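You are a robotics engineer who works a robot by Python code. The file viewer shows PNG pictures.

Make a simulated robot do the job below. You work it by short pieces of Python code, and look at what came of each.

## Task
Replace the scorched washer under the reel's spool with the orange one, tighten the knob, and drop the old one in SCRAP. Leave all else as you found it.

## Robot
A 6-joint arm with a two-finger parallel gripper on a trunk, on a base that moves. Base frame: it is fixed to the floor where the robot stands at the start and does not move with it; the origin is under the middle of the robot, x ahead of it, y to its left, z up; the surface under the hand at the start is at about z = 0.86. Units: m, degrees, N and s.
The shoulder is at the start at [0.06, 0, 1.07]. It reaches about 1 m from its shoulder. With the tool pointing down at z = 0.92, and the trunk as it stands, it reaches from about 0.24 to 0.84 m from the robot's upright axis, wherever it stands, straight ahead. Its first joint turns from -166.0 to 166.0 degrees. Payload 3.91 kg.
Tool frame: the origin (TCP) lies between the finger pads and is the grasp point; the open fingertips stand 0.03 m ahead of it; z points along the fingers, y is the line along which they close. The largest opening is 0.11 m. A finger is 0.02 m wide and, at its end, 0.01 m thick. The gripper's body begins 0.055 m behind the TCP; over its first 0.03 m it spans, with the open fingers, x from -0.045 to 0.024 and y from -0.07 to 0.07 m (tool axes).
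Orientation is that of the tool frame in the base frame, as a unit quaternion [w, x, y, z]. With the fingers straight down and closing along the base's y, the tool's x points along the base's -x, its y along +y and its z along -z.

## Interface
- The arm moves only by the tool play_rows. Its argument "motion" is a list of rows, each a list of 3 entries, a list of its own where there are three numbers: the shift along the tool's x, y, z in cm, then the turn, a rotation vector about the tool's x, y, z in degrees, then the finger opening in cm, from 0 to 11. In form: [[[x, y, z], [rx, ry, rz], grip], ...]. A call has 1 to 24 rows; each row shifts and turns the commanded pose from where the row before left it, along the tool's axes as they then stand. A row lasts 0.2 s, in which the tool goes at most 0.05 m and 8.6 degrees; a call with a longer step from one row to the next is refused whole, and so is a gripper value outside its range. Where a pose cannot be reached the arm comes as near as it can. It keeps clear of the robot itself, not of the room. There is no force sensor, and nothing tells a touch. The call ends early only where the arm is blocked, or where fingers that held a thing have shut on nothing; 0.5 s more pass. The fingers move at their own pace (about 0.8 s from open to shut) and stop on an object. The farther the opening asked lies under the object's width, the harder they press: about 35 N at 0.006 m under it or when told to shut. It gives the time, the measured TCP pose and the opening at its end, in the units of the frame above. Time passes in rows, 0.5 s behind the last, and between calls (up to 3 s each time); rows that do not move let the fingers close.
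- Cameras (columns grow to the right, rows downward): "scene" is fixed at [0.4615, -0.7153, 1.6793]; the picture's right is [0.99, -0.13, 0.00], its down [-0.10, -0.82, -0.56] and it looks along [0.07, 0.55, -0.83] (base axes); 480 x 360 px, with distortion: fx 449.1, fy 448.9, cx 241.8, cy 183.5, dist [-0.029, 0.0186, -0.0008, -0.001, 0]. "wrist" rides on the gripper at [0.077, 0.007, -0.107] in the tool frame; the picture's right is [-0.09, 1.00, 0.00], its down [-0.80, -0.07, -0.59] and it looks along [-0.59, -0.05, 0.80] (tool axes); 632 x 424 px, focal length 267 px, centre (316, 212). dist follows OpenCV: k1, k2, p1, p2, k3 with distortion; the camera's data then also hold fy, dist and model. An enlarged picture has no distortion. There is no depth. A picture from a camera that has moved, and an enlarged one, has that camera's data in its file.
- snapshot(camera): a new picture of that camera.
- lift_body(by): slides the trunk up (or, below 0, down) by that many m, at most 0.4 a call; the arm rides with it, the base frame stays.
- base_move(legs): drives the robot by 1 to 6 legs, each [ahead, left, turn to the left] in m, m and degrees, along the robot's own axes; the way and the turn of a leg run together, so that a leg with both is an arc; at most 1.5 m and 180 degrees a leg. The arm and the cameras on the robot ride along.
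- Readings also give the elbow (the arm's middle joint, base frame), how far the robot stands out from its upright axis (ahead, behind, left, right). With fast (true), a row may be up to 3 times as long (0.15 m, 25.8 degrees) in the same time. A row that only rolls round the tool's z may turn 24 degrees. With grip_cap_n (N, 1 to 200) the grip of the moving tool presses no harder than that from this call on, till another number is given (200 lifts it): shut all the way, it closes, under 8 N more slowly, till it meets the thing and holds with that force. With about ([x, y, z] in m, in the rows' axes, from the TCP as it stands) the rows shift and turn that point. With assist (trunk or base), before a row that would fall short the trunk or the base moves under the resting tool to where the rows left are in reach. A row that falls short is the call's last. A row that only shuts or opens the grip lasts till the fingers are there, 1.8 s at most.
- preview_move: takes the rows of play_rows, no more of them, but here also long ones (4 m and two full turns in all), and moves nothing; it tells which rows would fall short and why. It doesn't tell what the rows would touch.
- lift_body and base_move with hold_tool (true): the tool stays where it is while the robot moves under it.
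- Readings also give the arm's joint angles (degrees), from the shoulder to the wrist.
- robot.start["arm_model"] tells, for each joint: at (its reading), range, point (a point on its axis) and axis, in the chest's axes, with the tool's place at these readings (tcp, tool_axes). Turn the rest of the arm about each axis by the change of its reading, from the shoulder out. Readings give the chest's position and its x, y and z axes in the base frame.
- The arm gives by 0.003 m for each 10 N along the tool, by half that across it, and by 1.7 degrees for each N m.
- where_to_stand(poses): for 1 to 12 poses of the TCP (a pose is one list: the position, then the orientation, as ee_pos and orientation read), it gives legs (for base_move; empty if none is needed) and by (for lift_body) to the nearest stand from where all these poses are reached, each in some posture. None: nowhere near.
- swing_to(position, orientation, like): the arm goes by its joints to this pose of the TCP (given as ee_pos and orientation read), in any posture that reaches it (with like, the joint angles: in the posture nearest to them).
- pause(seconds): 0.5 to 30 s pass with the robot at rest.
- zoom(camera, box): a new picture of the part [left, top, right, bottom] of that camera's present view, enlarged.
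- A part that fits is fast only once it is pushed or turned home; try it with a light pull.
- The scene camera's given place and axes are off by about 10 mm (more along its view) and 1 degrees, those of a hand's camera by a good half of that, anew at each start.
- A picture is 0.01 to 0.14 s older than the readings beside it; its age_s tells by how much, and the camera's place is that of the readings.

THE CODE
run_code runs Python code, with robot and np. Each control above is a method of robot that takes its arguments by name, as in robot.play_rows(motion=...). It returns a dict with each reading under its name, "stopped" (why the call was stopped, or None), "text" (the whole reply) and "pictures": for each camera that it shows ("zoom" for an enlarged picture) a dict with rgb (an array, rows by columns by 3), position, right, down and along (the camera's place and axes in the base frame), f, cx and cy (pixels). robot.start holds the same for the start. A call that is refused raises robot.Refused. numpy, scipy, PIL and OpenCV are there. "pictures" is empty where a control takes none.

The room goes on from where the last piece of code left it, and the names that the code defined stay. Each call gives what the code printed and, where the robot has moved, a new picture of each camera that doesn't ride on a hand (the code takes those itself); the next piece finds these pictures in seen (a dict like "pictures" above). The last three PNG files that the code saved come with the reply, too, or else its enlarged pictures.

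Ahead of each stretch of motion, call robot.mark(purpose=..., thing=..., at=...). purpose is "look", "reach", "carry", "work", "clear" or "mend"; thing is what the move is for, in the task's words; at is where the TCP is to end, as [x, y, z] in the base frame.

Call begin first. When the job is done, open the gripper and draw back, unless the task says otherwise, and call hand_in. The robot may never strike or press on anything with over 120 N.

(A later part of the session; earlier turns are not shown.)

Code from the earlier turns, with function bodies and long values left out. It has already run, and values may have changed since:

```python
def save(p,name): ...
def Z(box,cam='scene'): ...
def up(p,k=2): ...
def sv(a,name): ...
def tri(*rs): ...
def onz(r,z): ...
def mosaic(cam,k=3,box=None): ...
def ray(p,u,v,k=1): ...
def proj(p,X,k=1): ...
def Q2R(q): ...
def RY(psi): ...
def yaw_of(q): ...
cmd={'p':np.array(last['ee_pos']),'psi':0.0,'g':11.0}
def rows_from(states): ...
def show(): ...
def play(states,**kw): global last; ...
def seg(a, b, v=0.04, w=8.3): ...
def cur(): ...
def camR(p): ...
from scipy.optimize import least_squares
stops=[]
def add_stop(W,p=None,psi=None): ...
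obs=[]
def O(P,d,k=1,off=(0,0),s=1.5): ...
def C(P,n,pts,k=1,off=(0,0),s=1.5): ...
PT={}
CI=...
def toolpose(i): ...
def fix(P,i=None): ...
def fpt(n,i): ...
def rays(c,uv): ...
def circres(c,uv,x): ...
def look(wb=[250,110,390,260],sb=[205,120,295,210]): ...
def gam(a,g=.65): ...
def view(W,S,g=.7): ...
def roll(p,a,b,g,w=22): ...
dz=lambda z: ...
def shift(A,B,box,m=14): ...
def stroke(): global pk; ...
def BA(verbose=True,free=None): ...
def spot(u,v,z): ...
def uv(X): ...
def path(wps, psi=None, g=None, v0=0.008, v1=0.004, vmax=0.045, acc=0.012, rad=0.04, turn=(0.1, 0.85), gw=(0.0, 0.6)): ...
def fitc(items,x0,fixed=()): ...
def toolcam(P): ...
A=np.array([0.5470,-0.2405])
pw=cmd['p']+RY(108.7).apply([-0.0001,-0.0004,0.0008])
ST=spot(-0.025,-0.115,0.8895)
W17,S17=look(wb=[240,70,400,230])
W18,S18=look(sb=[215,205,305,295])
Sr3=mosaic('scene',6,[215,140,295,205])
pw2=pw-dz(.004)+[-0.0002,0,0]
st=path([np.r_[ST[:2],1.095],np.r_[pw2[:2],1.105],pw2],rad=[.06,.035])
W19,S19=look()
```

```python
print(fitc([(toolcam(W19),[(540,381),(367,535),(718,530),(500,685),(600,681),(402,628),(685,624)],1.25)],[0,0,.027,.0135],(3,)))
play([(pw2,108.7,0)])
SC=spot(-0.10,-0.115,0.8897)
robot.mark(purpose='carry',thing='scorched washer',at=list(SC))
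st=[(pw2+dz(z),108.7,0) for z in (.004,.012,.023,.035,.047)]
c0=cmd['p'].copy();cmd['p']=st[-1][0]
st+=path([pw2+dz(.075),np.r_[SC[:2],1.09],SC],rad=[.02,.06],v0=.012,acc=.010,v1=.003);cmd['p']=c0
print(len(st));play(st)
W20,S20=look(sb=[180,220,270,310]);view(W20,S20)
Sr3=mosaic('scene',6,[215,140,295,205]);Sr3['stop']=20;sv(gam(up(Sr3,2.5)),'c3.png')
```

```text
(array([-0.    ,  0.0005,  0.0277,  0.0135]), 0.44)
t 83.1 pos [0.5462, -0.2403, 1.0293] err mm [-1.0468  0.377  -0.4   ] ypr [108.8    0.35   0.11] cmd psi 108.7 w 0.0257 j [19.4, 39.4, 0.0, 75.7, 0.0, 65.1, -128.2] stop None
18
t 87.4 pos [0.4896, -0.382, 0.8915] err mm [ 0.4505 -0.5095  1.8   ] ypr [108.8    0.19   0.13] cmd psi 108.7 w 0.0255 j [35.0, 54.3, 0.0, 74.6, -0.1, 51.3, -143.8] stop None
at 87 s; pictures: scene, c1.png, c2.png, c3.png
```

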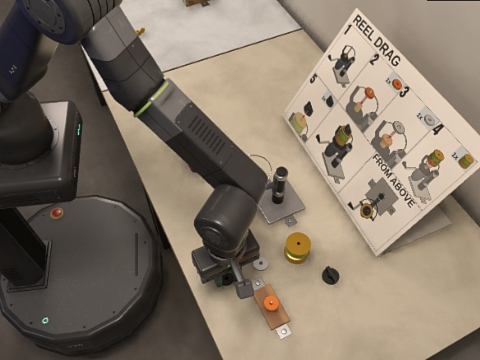

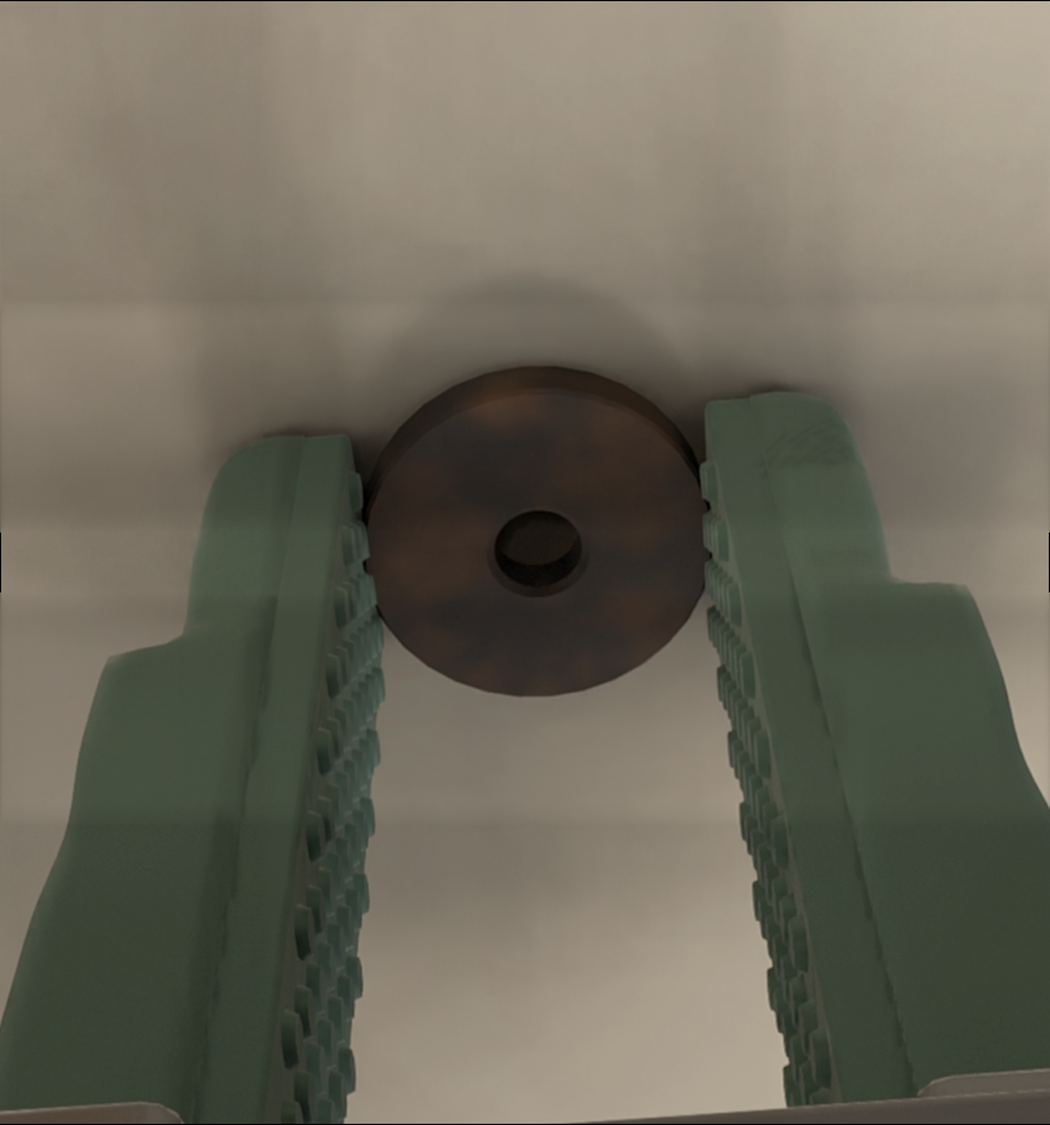

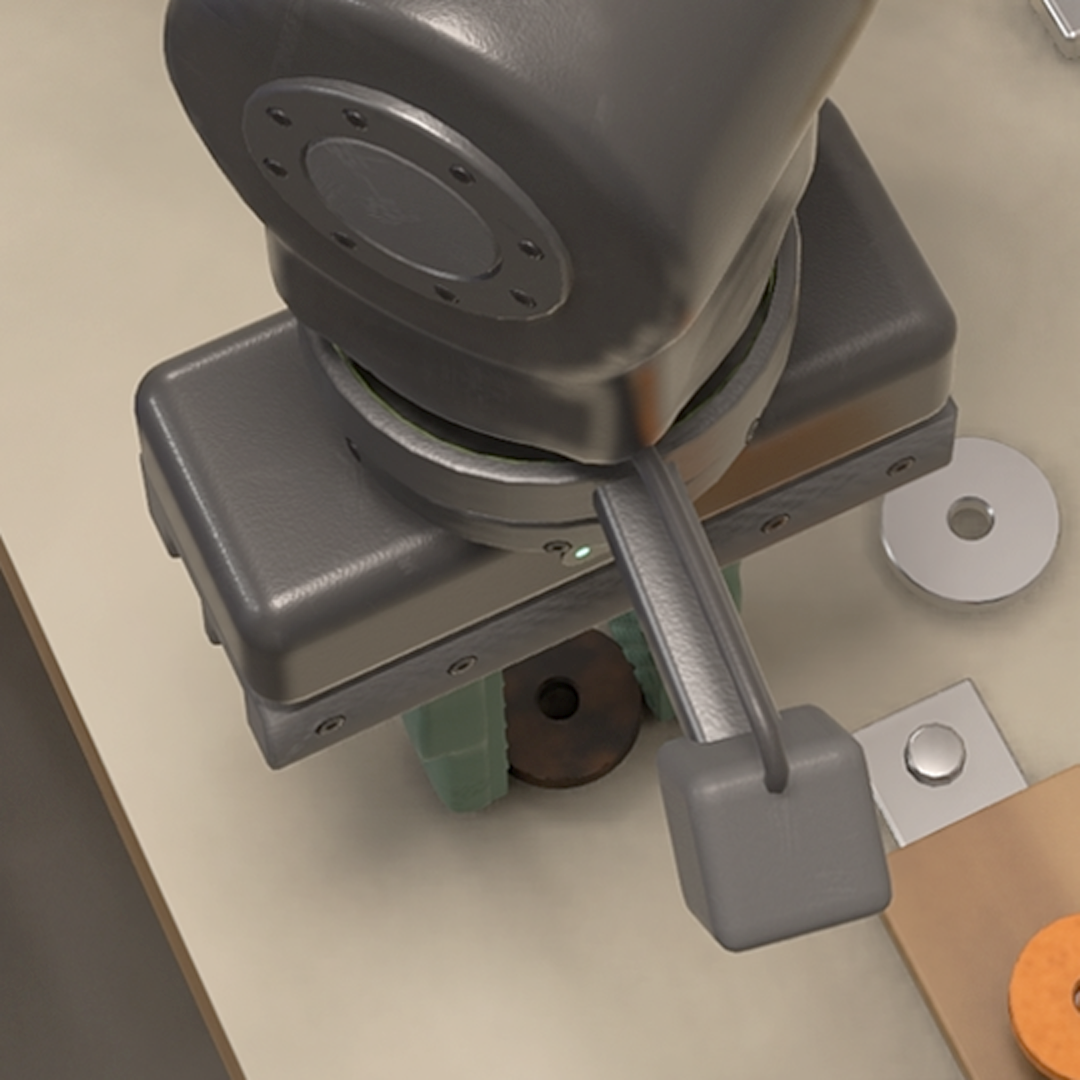

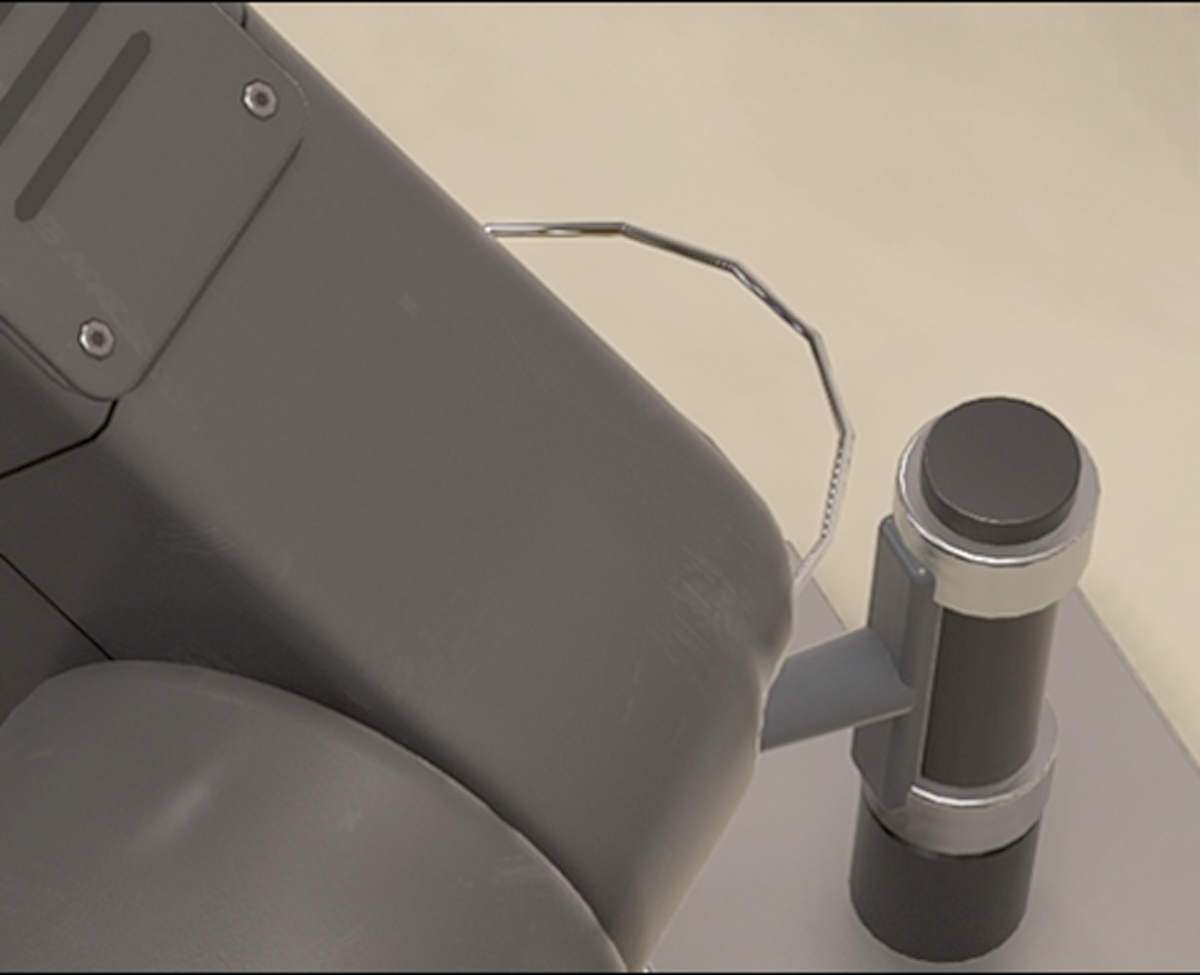

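```python
O(S18,{'T0':(372,695),'T1':(498,637),'T5':(916,447),'T3':(406,418)},k=2,s=1);O(W18,{'sC':(858,70)},k=1.25,s=3)
O(S20,{'T0':(330,725),'T1':(461,666),'T5':(901,467),'T3':(354,449)},k=2,s=1)
BA(False);print(CI['orange'],PT['peg'],toolpose(18)[0],toolpose(20)[0])
robot.mark(purpose='clear',thing='scorched washer',at=list(SC+dz(.03)))
play([(SC+dz(.0003),108.7,3.7),(SC+dz(.0003),108.7,3.7)])
OR=CI['orange'][:3]+dz(.0245)
robot.mark(purpose='reach',thing='orange washer',at=list(OR))
play(path([np.r_[SC[:2],.945],np.r_[OR[:2],.95],OR+dz(.004)],rad=[.04,.03]))
W21,S21=look(sb=[228,255,318,345]);view(W21,S21)
Sr3=mosaic('scene',6,[215,140,295,205]);Sr3['stop']=21;sv(gam(up(Sr3,2.5)),'c3.png')
```

```text
res wrist 0 F-+ [0.2499 2.7116]
res scene 12 F-- [-0.7864  2.5325]
res wrist 16 F++ [-4.7062  1.1407]
res scene 16 F+- [-1.8138  1.1088]
cres wrist 12 spooltop [-0.9 -0.2 -0.8  1.5  5.3  1.3  7.5  1.7]
[ 0.5644 -0.4457  0.8811  0.0135] [ 0.5642 -0.4453  0.8843] [ 0.5593 -0.3569  0.8906] [ 0.489  -0.381   0.8912]
t 88.8 pos [0.4891, -0.382, 0.8908] err mm [-0.0495 -0.5095  0.8   ] ypr [108.8   -0.13   0.19] cmd psi 108.7 w 0.0373 j [35.2, 54.3, 0.0, 74.6, 0.2, 51.0, -144.1] stop None
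t 90.8 pos [0.5639, -0.4464, 0.9116] err mm [-0.457  -0.7382  2.0019] ypr [108.8    0.03   0.16] cmd psi 108.7 w 0.0373 j [36.0, 62.9, 0.0, 51.3, 0.2, 65.7, -144.9] stop None
at 91 s; pictures: scene, c1.png, c2.png, c3.png
```

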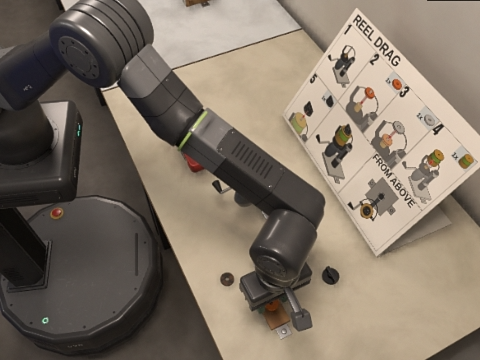

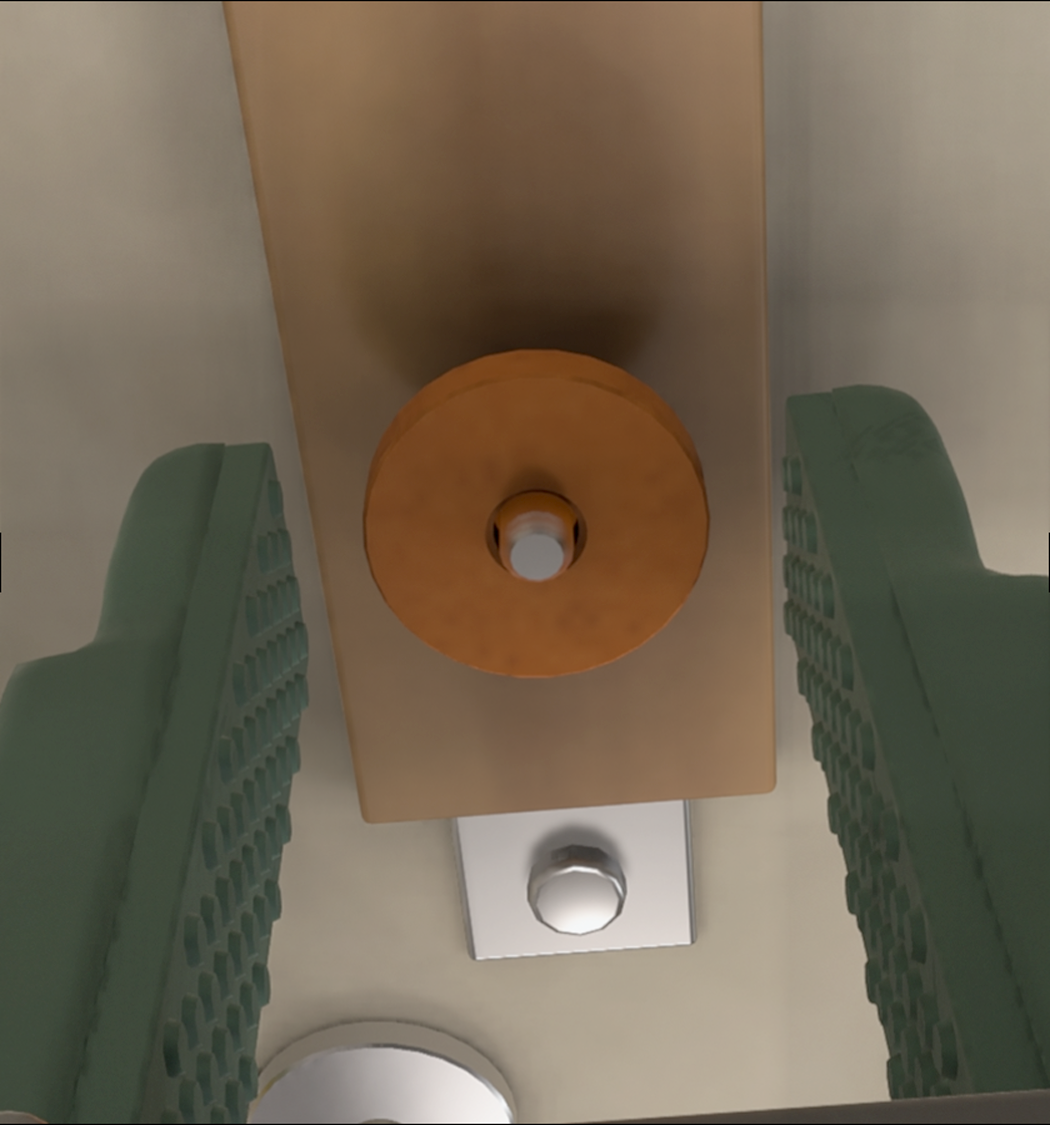

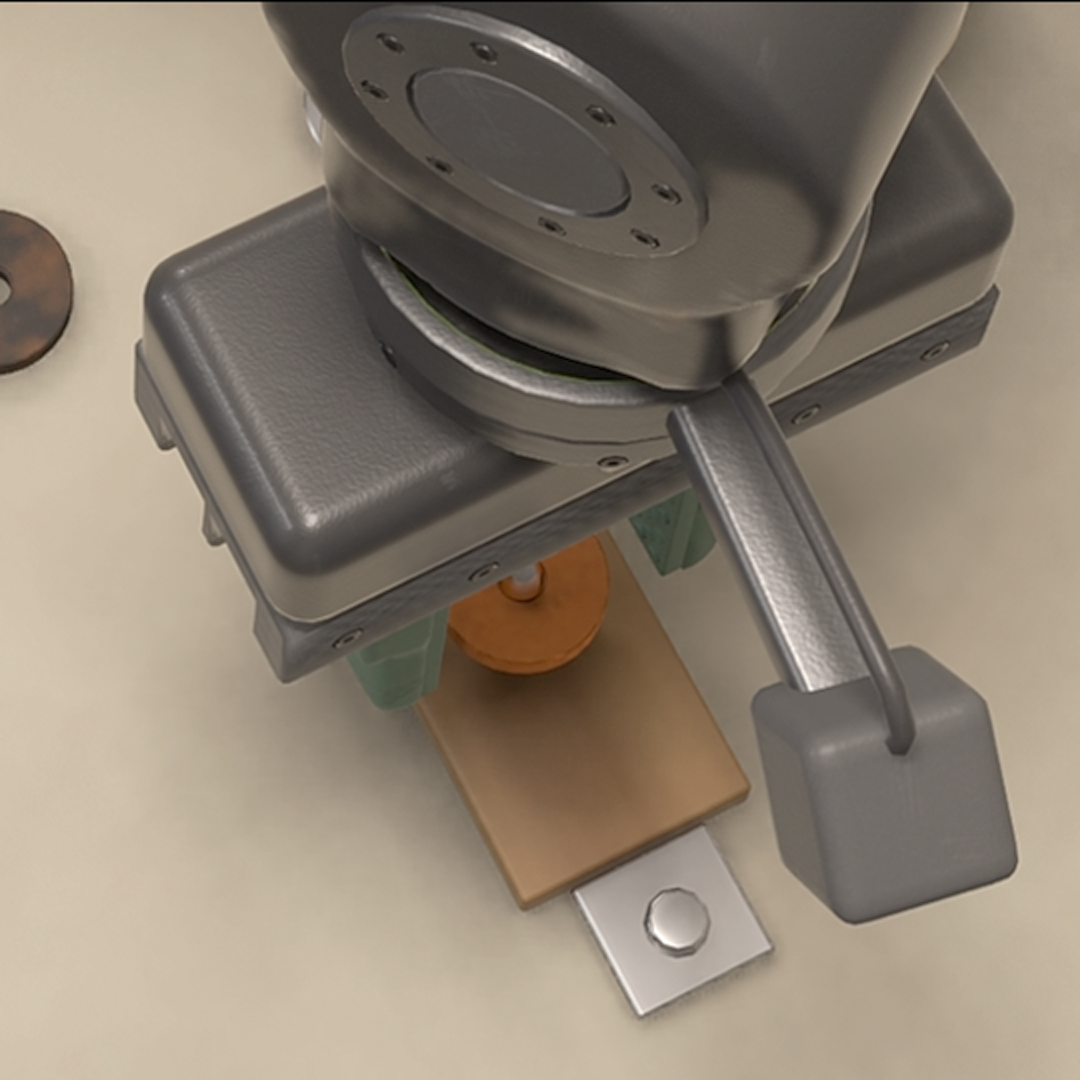

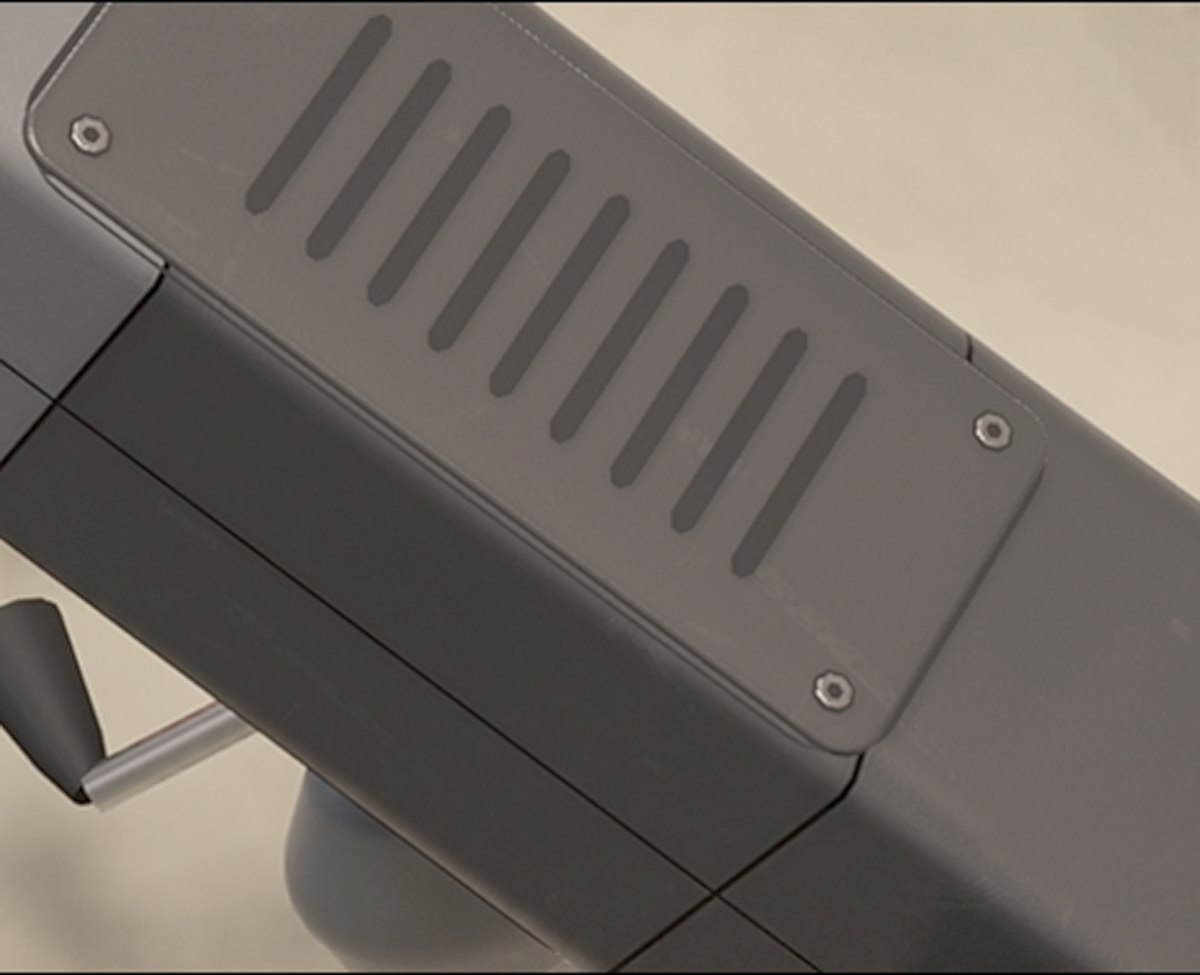

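```python
x,e=fitc([(toolcam(W21),[(535,377),(364,525),(710,520),(535,678),(400,617),(670,617)],1.25)],[0,0,.03,.0135],(3,));print(x,e)
O(S21,{'T0':(347,639),'T1':(484,573),'T5':(935,351),'T3':(389,353),'T4':(612,461),'sD':(679,922)},k=2,s=1);O(W21,{'sC':(577,900),'peg':(538,556)},k=1.25,s=3)
C(W21,'orange',[(535,377),(364,525),(710,520),(535,678),(400,617),(670,617)],k=1.25,s=2)
BA(False);p,R=toolpose(21);y=R.inv().apply(CI['orange'][:3]-p);print(y,CI['orange'])
assert abs(y[0])<.003 and abs(y[1])<.002
po=cmd['p']+RY(108.7).apply([y[0],y[1],y[2]-.0245])
play([((po+cmd['p'])/2,108.7,3.7),(po,108.7,3.7),(po,108.7,0)])
W22,S22=look(sb=[228,255,318,345]);view(W22,S22)
```

```text
[-0.0014 -0.0001  0.0317  0.0135] 1.23
res wrist 0 F-+ [0.24   2.7009]
res scene 12 F-- [-0.7647  2.5754]
res wrist 16 F++ [-4.7088  1.1134]
cres wrist 12 spooltop [-0.8 -0.2 -0.8  1.5  5.3  1.3  7.4  1.6]
[-0.0002 -0.      0.0296] [ 0.5642 -0.4457  0.8814  0.0134]
t 92.7 pos [0.5652, -0.4453, 0.9057] err mm [0.8901 0.1521 1.1848] ypr [108.8    0.23  -0.12] cmd psi 108.7 w 0.0256 j [35.8, 63.3, 0.0, 51.4, -0.2, 65.3, -144.6] stop None
at 93 s; pictures: scene, c1.png, c2.png
```

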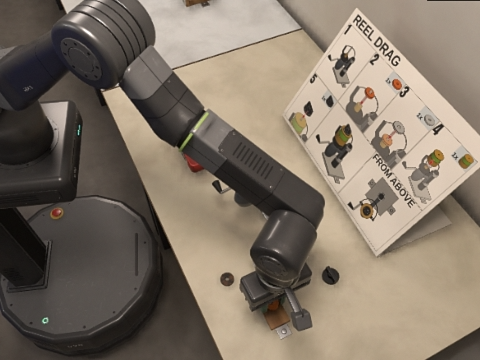

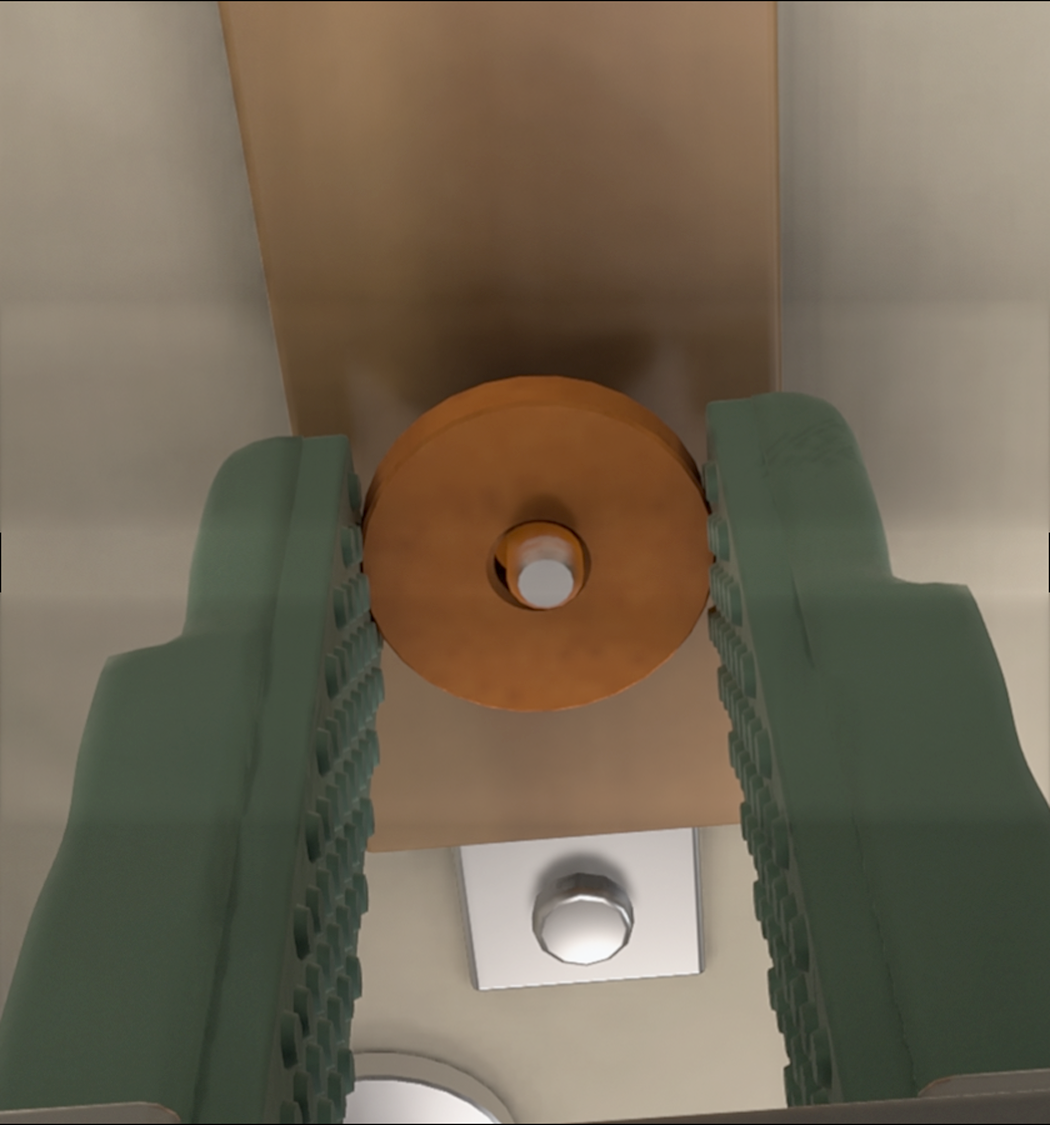

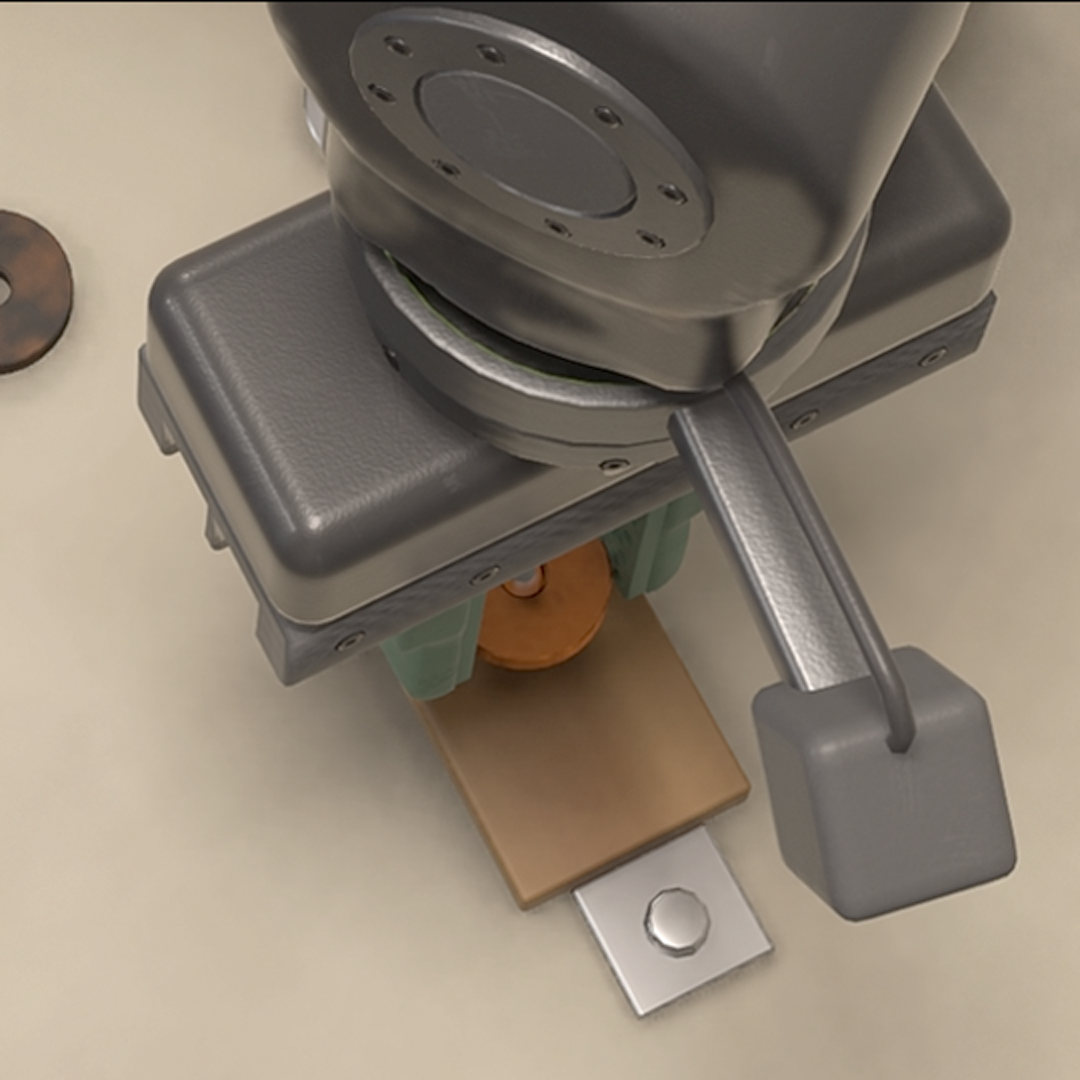

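```python
robot.mark(purpose='carry',thing='orange washer',at=[*A,1.03])
tg=np.array([0.5473,-0.2405,1.0745])
st=path([po+dz(.05),spot(-0.03,-0.15,1.10),np.r_[tg[:2],1.105],tg],rad=[.03,.06,.022],v0=.004,v1=.003,acc=.009)
print(len(st));play(st)
W23,S23=look(wb=[240,70,400,230]);view(W23,S23)
```

```text
14
t 95.9 pos [0.5492, -0.2411, 1.0764] err mm [ 1.9 -0.6  1.9] ypr [108.8    0.28   0.2 ] cmd psi 108.7 w 0.0255 j [19.4, 36.5, 0.0, 72.4, 0.0, 71.2, -128.3] stop None
at 96 s; pictures: scene, c1.png, c2.png
```

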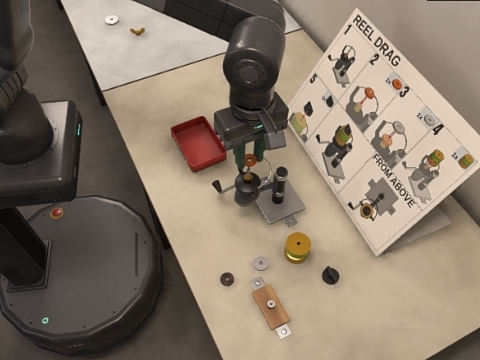

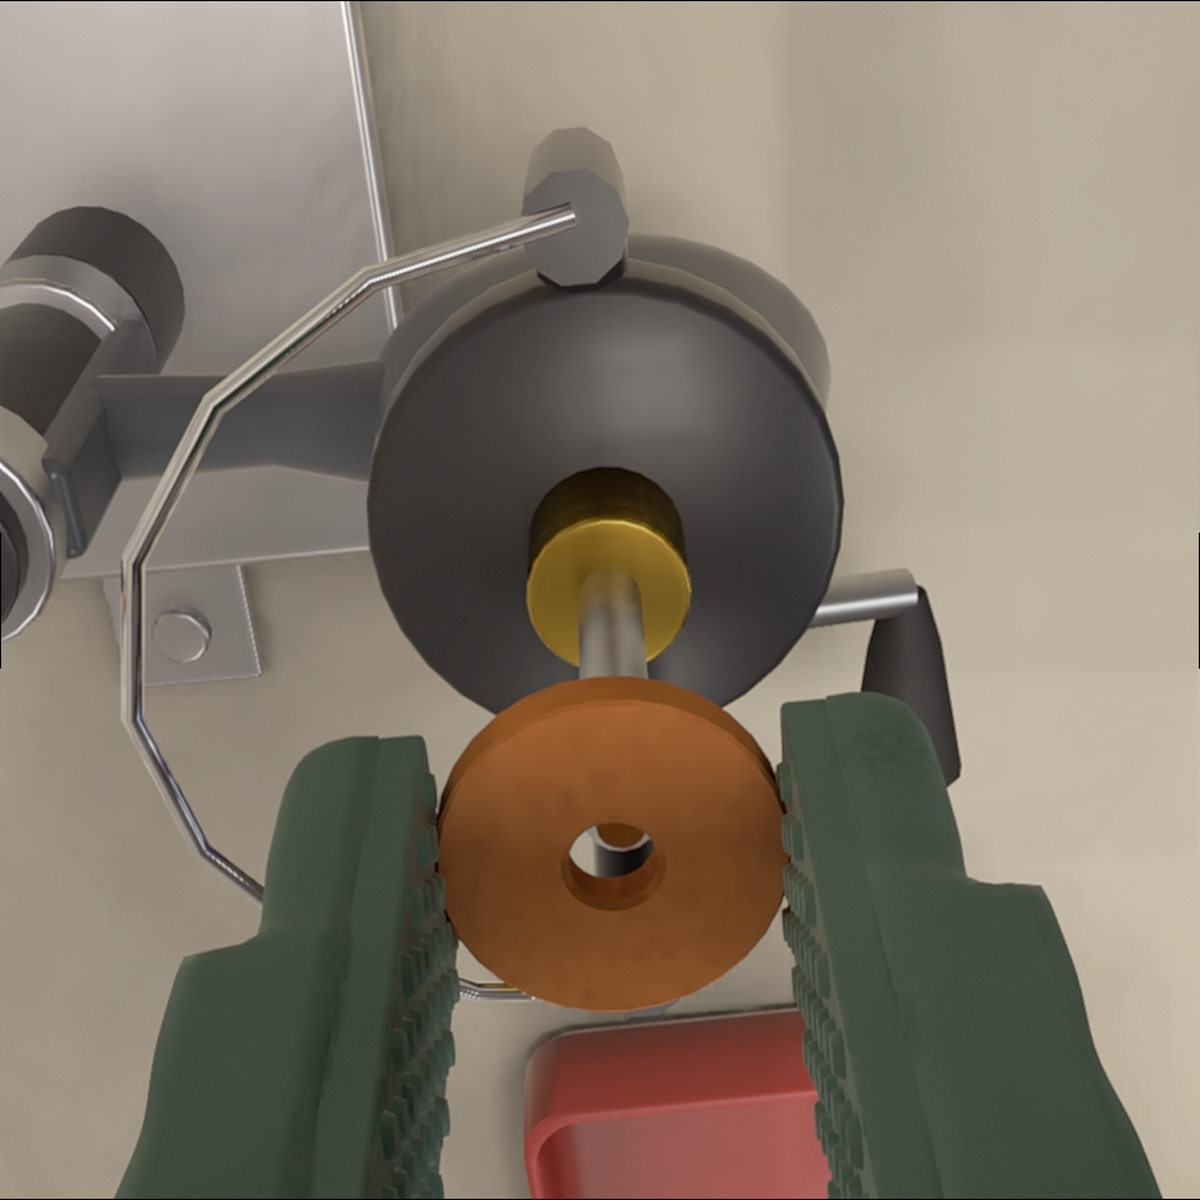

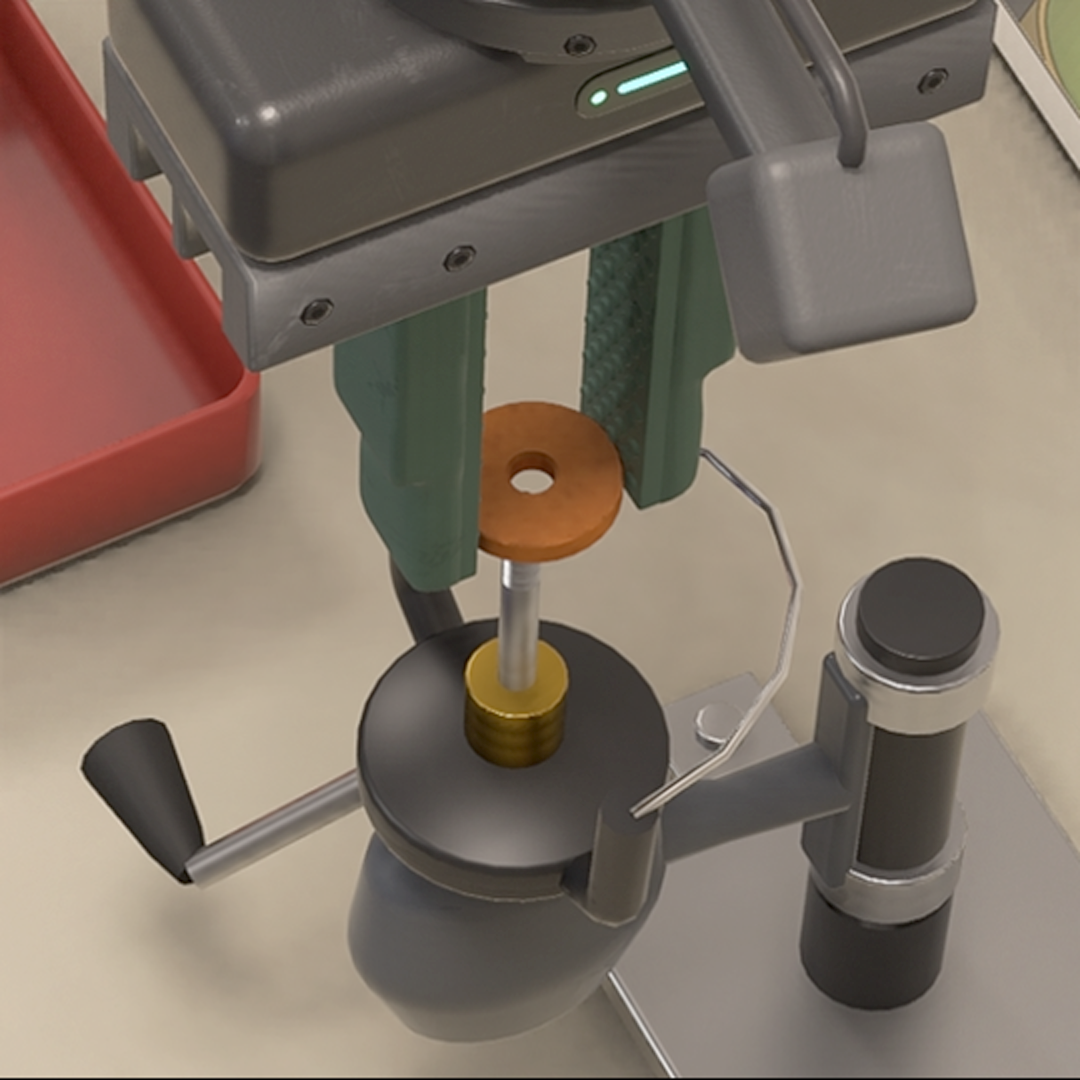

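```python
def locate(i):
    s=stops[i];ob=[o for o in obs if o[0]['stop']==i and o[1][0]!='F']
    def res(d):
        s['d']=d;p,R=toolpose(i)
        r=[(d[:3])/.002,d[3:]/.004,(p-s['ee'])/.0007,(R*s['R'].inv()).as_rotvec()/.002]
        for P,n,u,v,sg in ob:
            X=p+R.apply(PT[n].copy()) if n[0]=='T' else PT[n]
            r.append((proj(fix(P),X)-[u,v])/sg)
        return np.concatenate(r)
    so=least_squares(res,s['d'].copy(),x_scale=.001,loss='soft_l1');res(so.x);print('stop',i,toolpose(i)[0],(so.x[:3]*1000).round(1),np.degrees(so.x[3:]).round(2),'max res',abs(so.fun).max().round(1))
    return toolpose(i)
O(W23,{'b8':(574,214),'b7':(367,278),'b6':(211,402),'b5':(133,565),'b4':(132,721),'b3':(202,851),'sA':(180,637),'tip':(620,824)},k=1.25,s=2.5)
O(S23,{'T0':(317,311),'T1':(459,257),'T4':(579,46),'T5':(932,81)},k=2,s=1)
p,R=locate(23)
x,e=fitc([(W23,[(610,701),(437,860),(789,855),(612,1011),(470,945),(755,942)],1.25),(S23,[(533,402),(623,473),(533,546)],2)],[*A,1.05,.0135])
print(x,e,R.inv().apply(x[:3]-p),PT['tip'],tri(ray(fix(W23),613,866,1.25),ray(fix(S23),533,472,2)))
print('collar',fitc([(W23,[(608,520),(527,595),(691,592)],1.25),(S23,[(465,680),(568,680),(516,718)],2)],[*A,1.0,.008]))
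```

```text
stop 23 [ 0.548  -0.2412  1.0759] [ 0.7 -0.7  1.4] [0.15 0.19 0.1 ] max res 1.8
[ 0.5481 -0.2418  1.0524  0.0132] 1.11 [0.0007 0.0001 0.0235] [ 0.5469 -0.2405  1.044 ] (array([ 0.5479, -0.2414,  1.0523]), [0.0001, 0.0001])
collar (array([ 0.5469, -0.2403,  0.999 ,  0.008 ]), 0.33)
at 96 s; pictures: none, as the robot has not moved
```

```python
q=cmd['p']+[-0.0011,0.0011,0]
play([(q-dz(z),108.7,0) for z in (.0008,.002,.004,.007,.010)])
W24,S24=look(wb=[240,70,400,230]);view(W24,S24)
```

```text
t 97.4 pos [0.5466, -0.2403, 1.0676] err mm [ 0.4 -0.9  3.1] ypr [108.8    0.09   0.07] cmd psi 108.7 w 0.0255 j [19.3, 36.8, 0.0, 73.6, 0.0, 69.7, -128.1] stop None
at 97 s; pictures: scene, c1.png, c2.png
```

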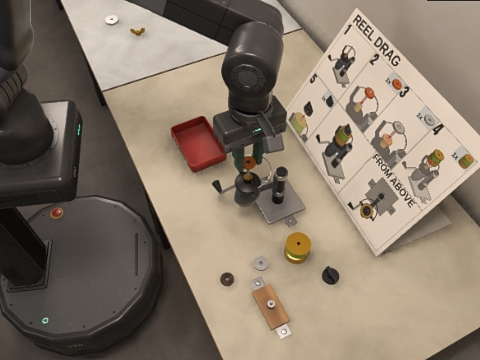

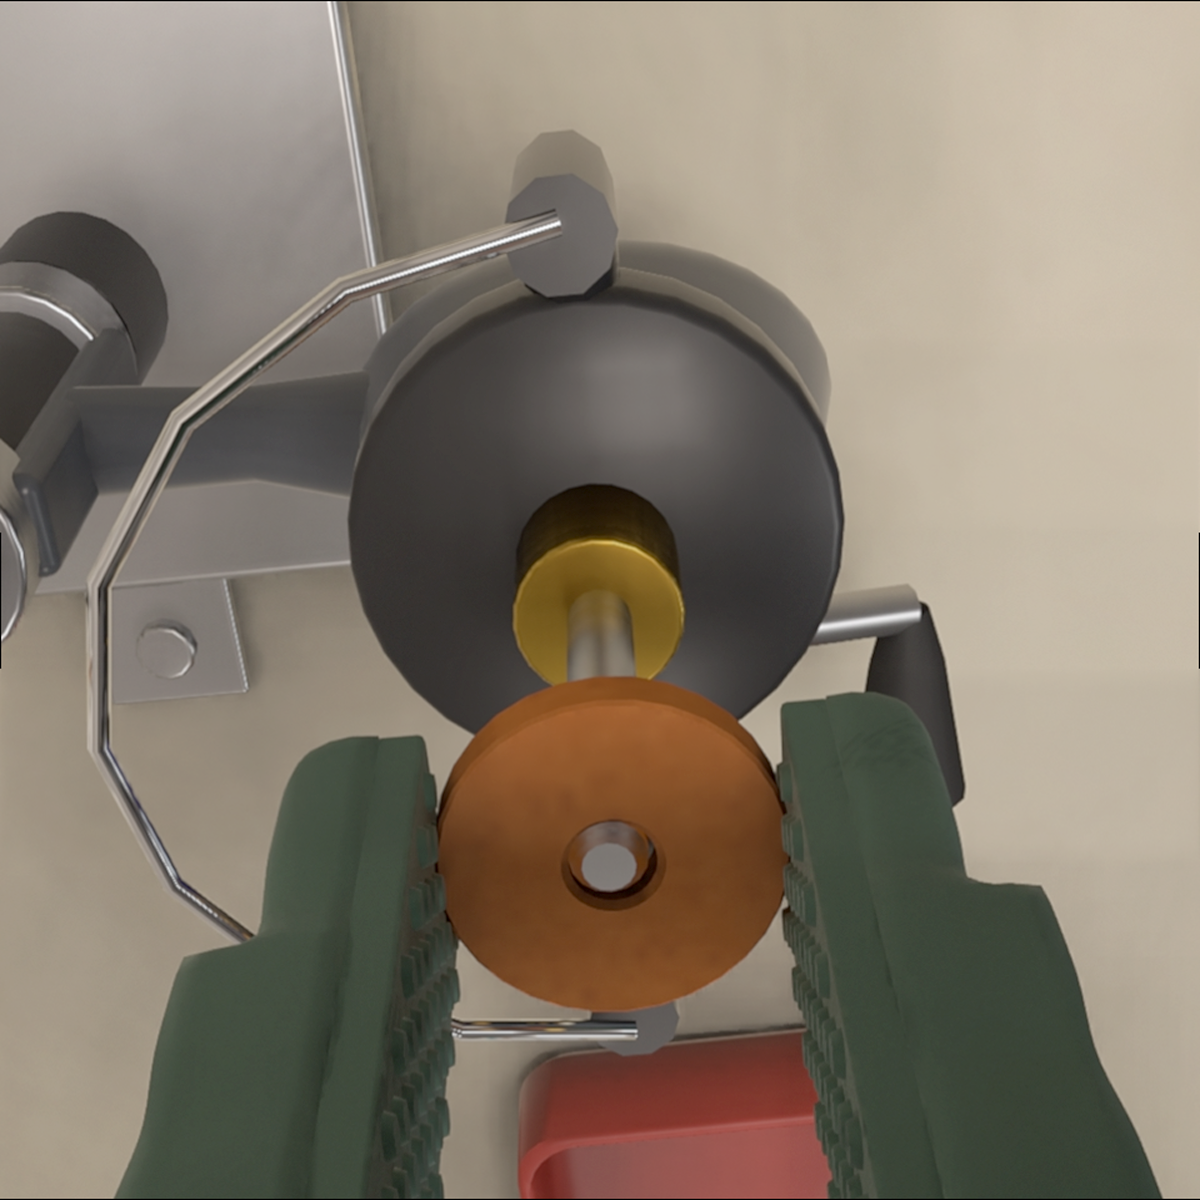

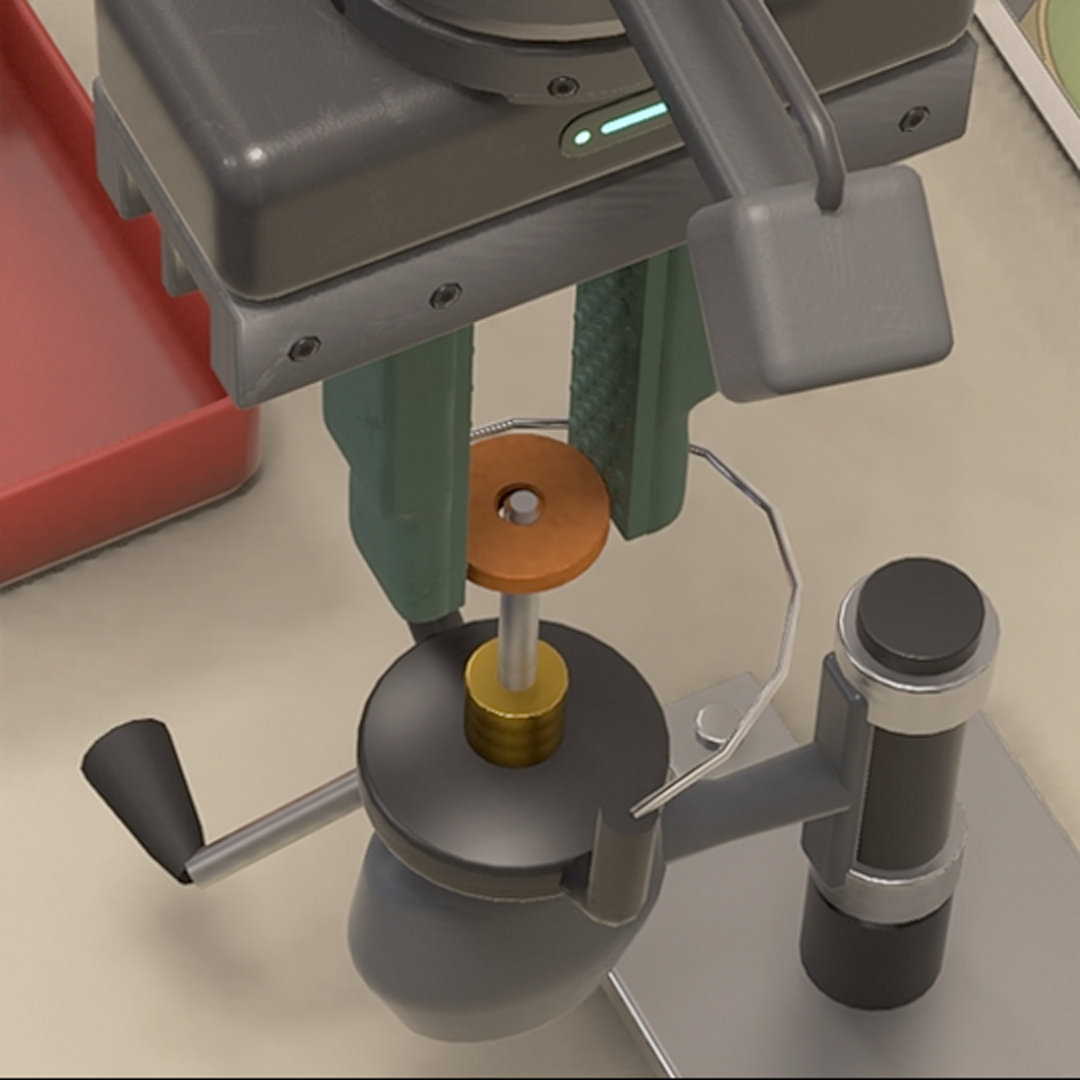

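```python
q=np.r_[cmd['p'][:2]+[0.0004,-0.0001],1.0265]
play(path([q],v0=.004,v1=.002,vmax=.010,acc=.004))
robot.mark(purpose='clear',thing='orange washer',at=[*A,1.09])
play([(q,108.7,3.9)])
W25,S25=look();view(W25,S25)
```

```text
t 99.0 pos [0.5476, -0.2402, 1.0277] err mm [ 1.  -0.7  1.2] ypr [108.8    0.28   0.2 ] cmd psi 108.7 w 0.0255 j [19.3, 39.5, 0.0, 76.1, 0.0, 64.6, -128.1] stop None
t 100.0 pos [0.546, -0.2398, 1.0283] err mm [-0.6 -0.3  1.8] ypr [108.8   -0.07   0.09] cmd psi 108.7 w 0.0392 j [19.3, 39.3, 0.0, 76.4, 0.0, 64.2, -128.2] stop None
at 100 s; pictures: scene, c1.png, c2.png
```

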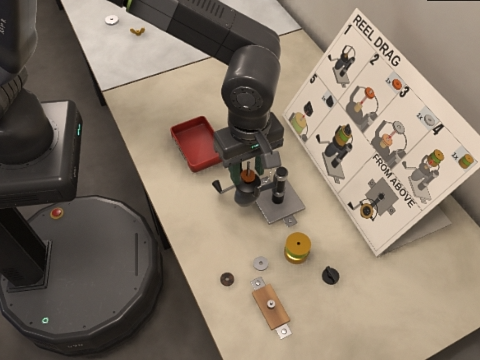

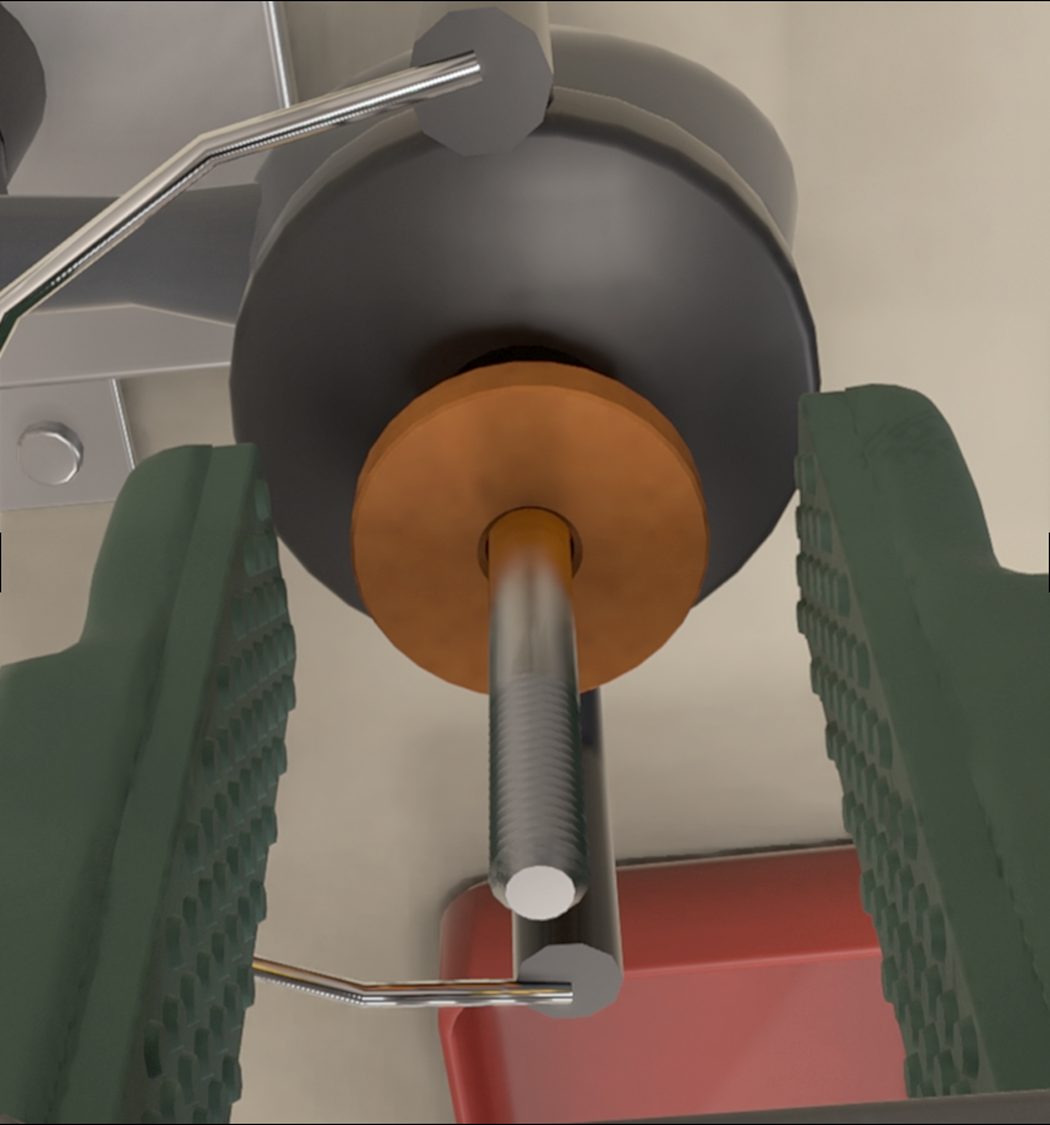

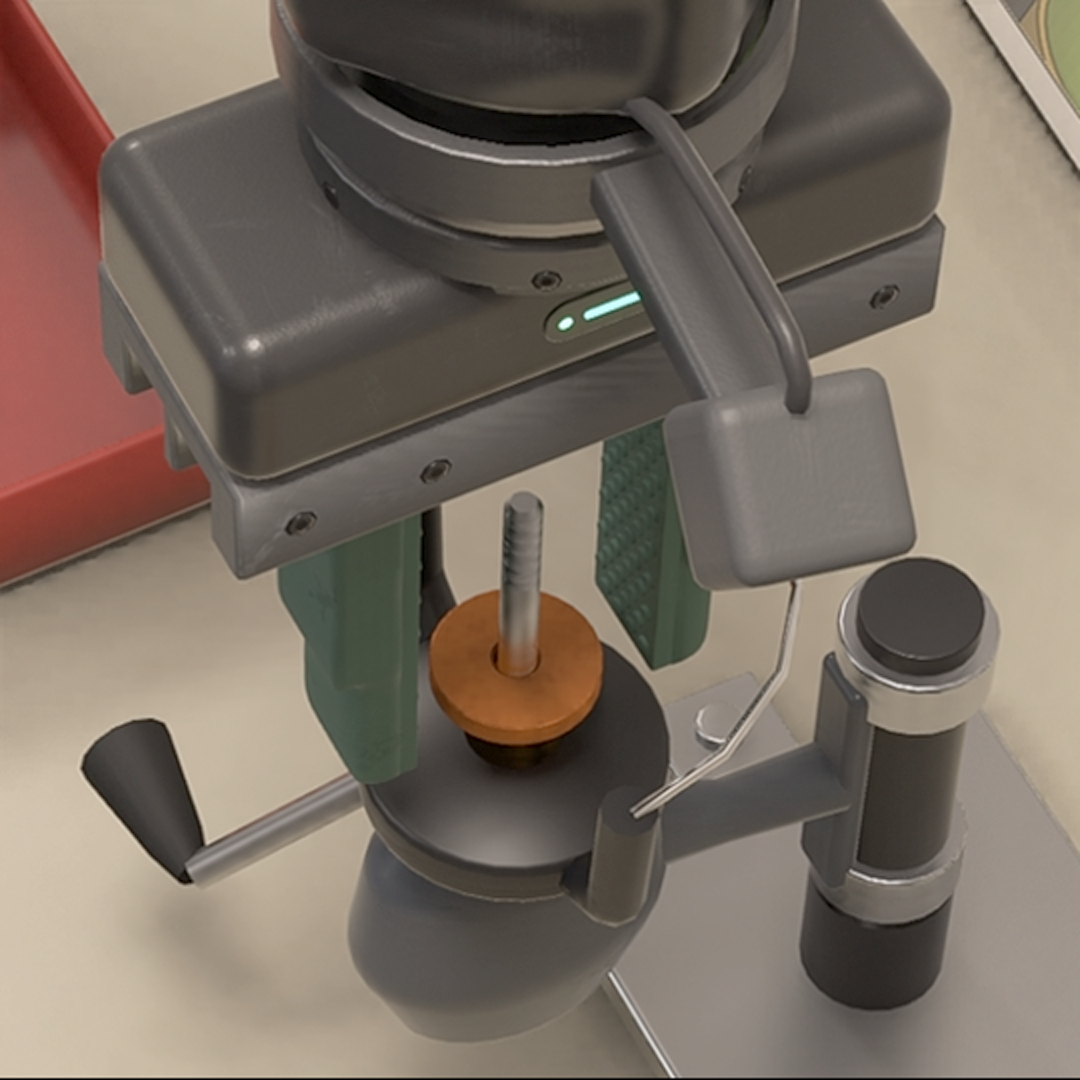

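```python
x,e=fitc([(S20,[(881,520),(1059,518),(970,436),(972,603)],2)],[*ST[:2],.8642,.0145],(2,));print(x,e,ST)
robot.mark(purpose='reach',thing='steel washer',at=list(ST))
tg=np.r_[x[:2]+[0.0004,0.0],0.8897]
st=path([np.r_[cmd['p'][:2],1.105],np.r_[tg[:2],1.095],tg],rad=[.03,.06],v1=.003)
print(len(st));play(st)
W26,S26=look(sb=[215,205,305,295]);view(W26,S26)
```

```text
[ 0.5594 -0.3577  0.8642  0.0147] 0.24 [ 0.5602 -0.3574  0.8895]
13
t 103.0 pos [0.5587, -0.3584, 0.8901] err mm [-1.1045 -0.6936  0.4   ] ypr [108.8   -0.07   0.09] cmd psi 108.7 w 0.0392 j [29.5, 58.2, 0.0, 65.9, 0.1, 55.9, -138.3] stop None
at 103 s; pictures: scene, c1.png, c2.png
```

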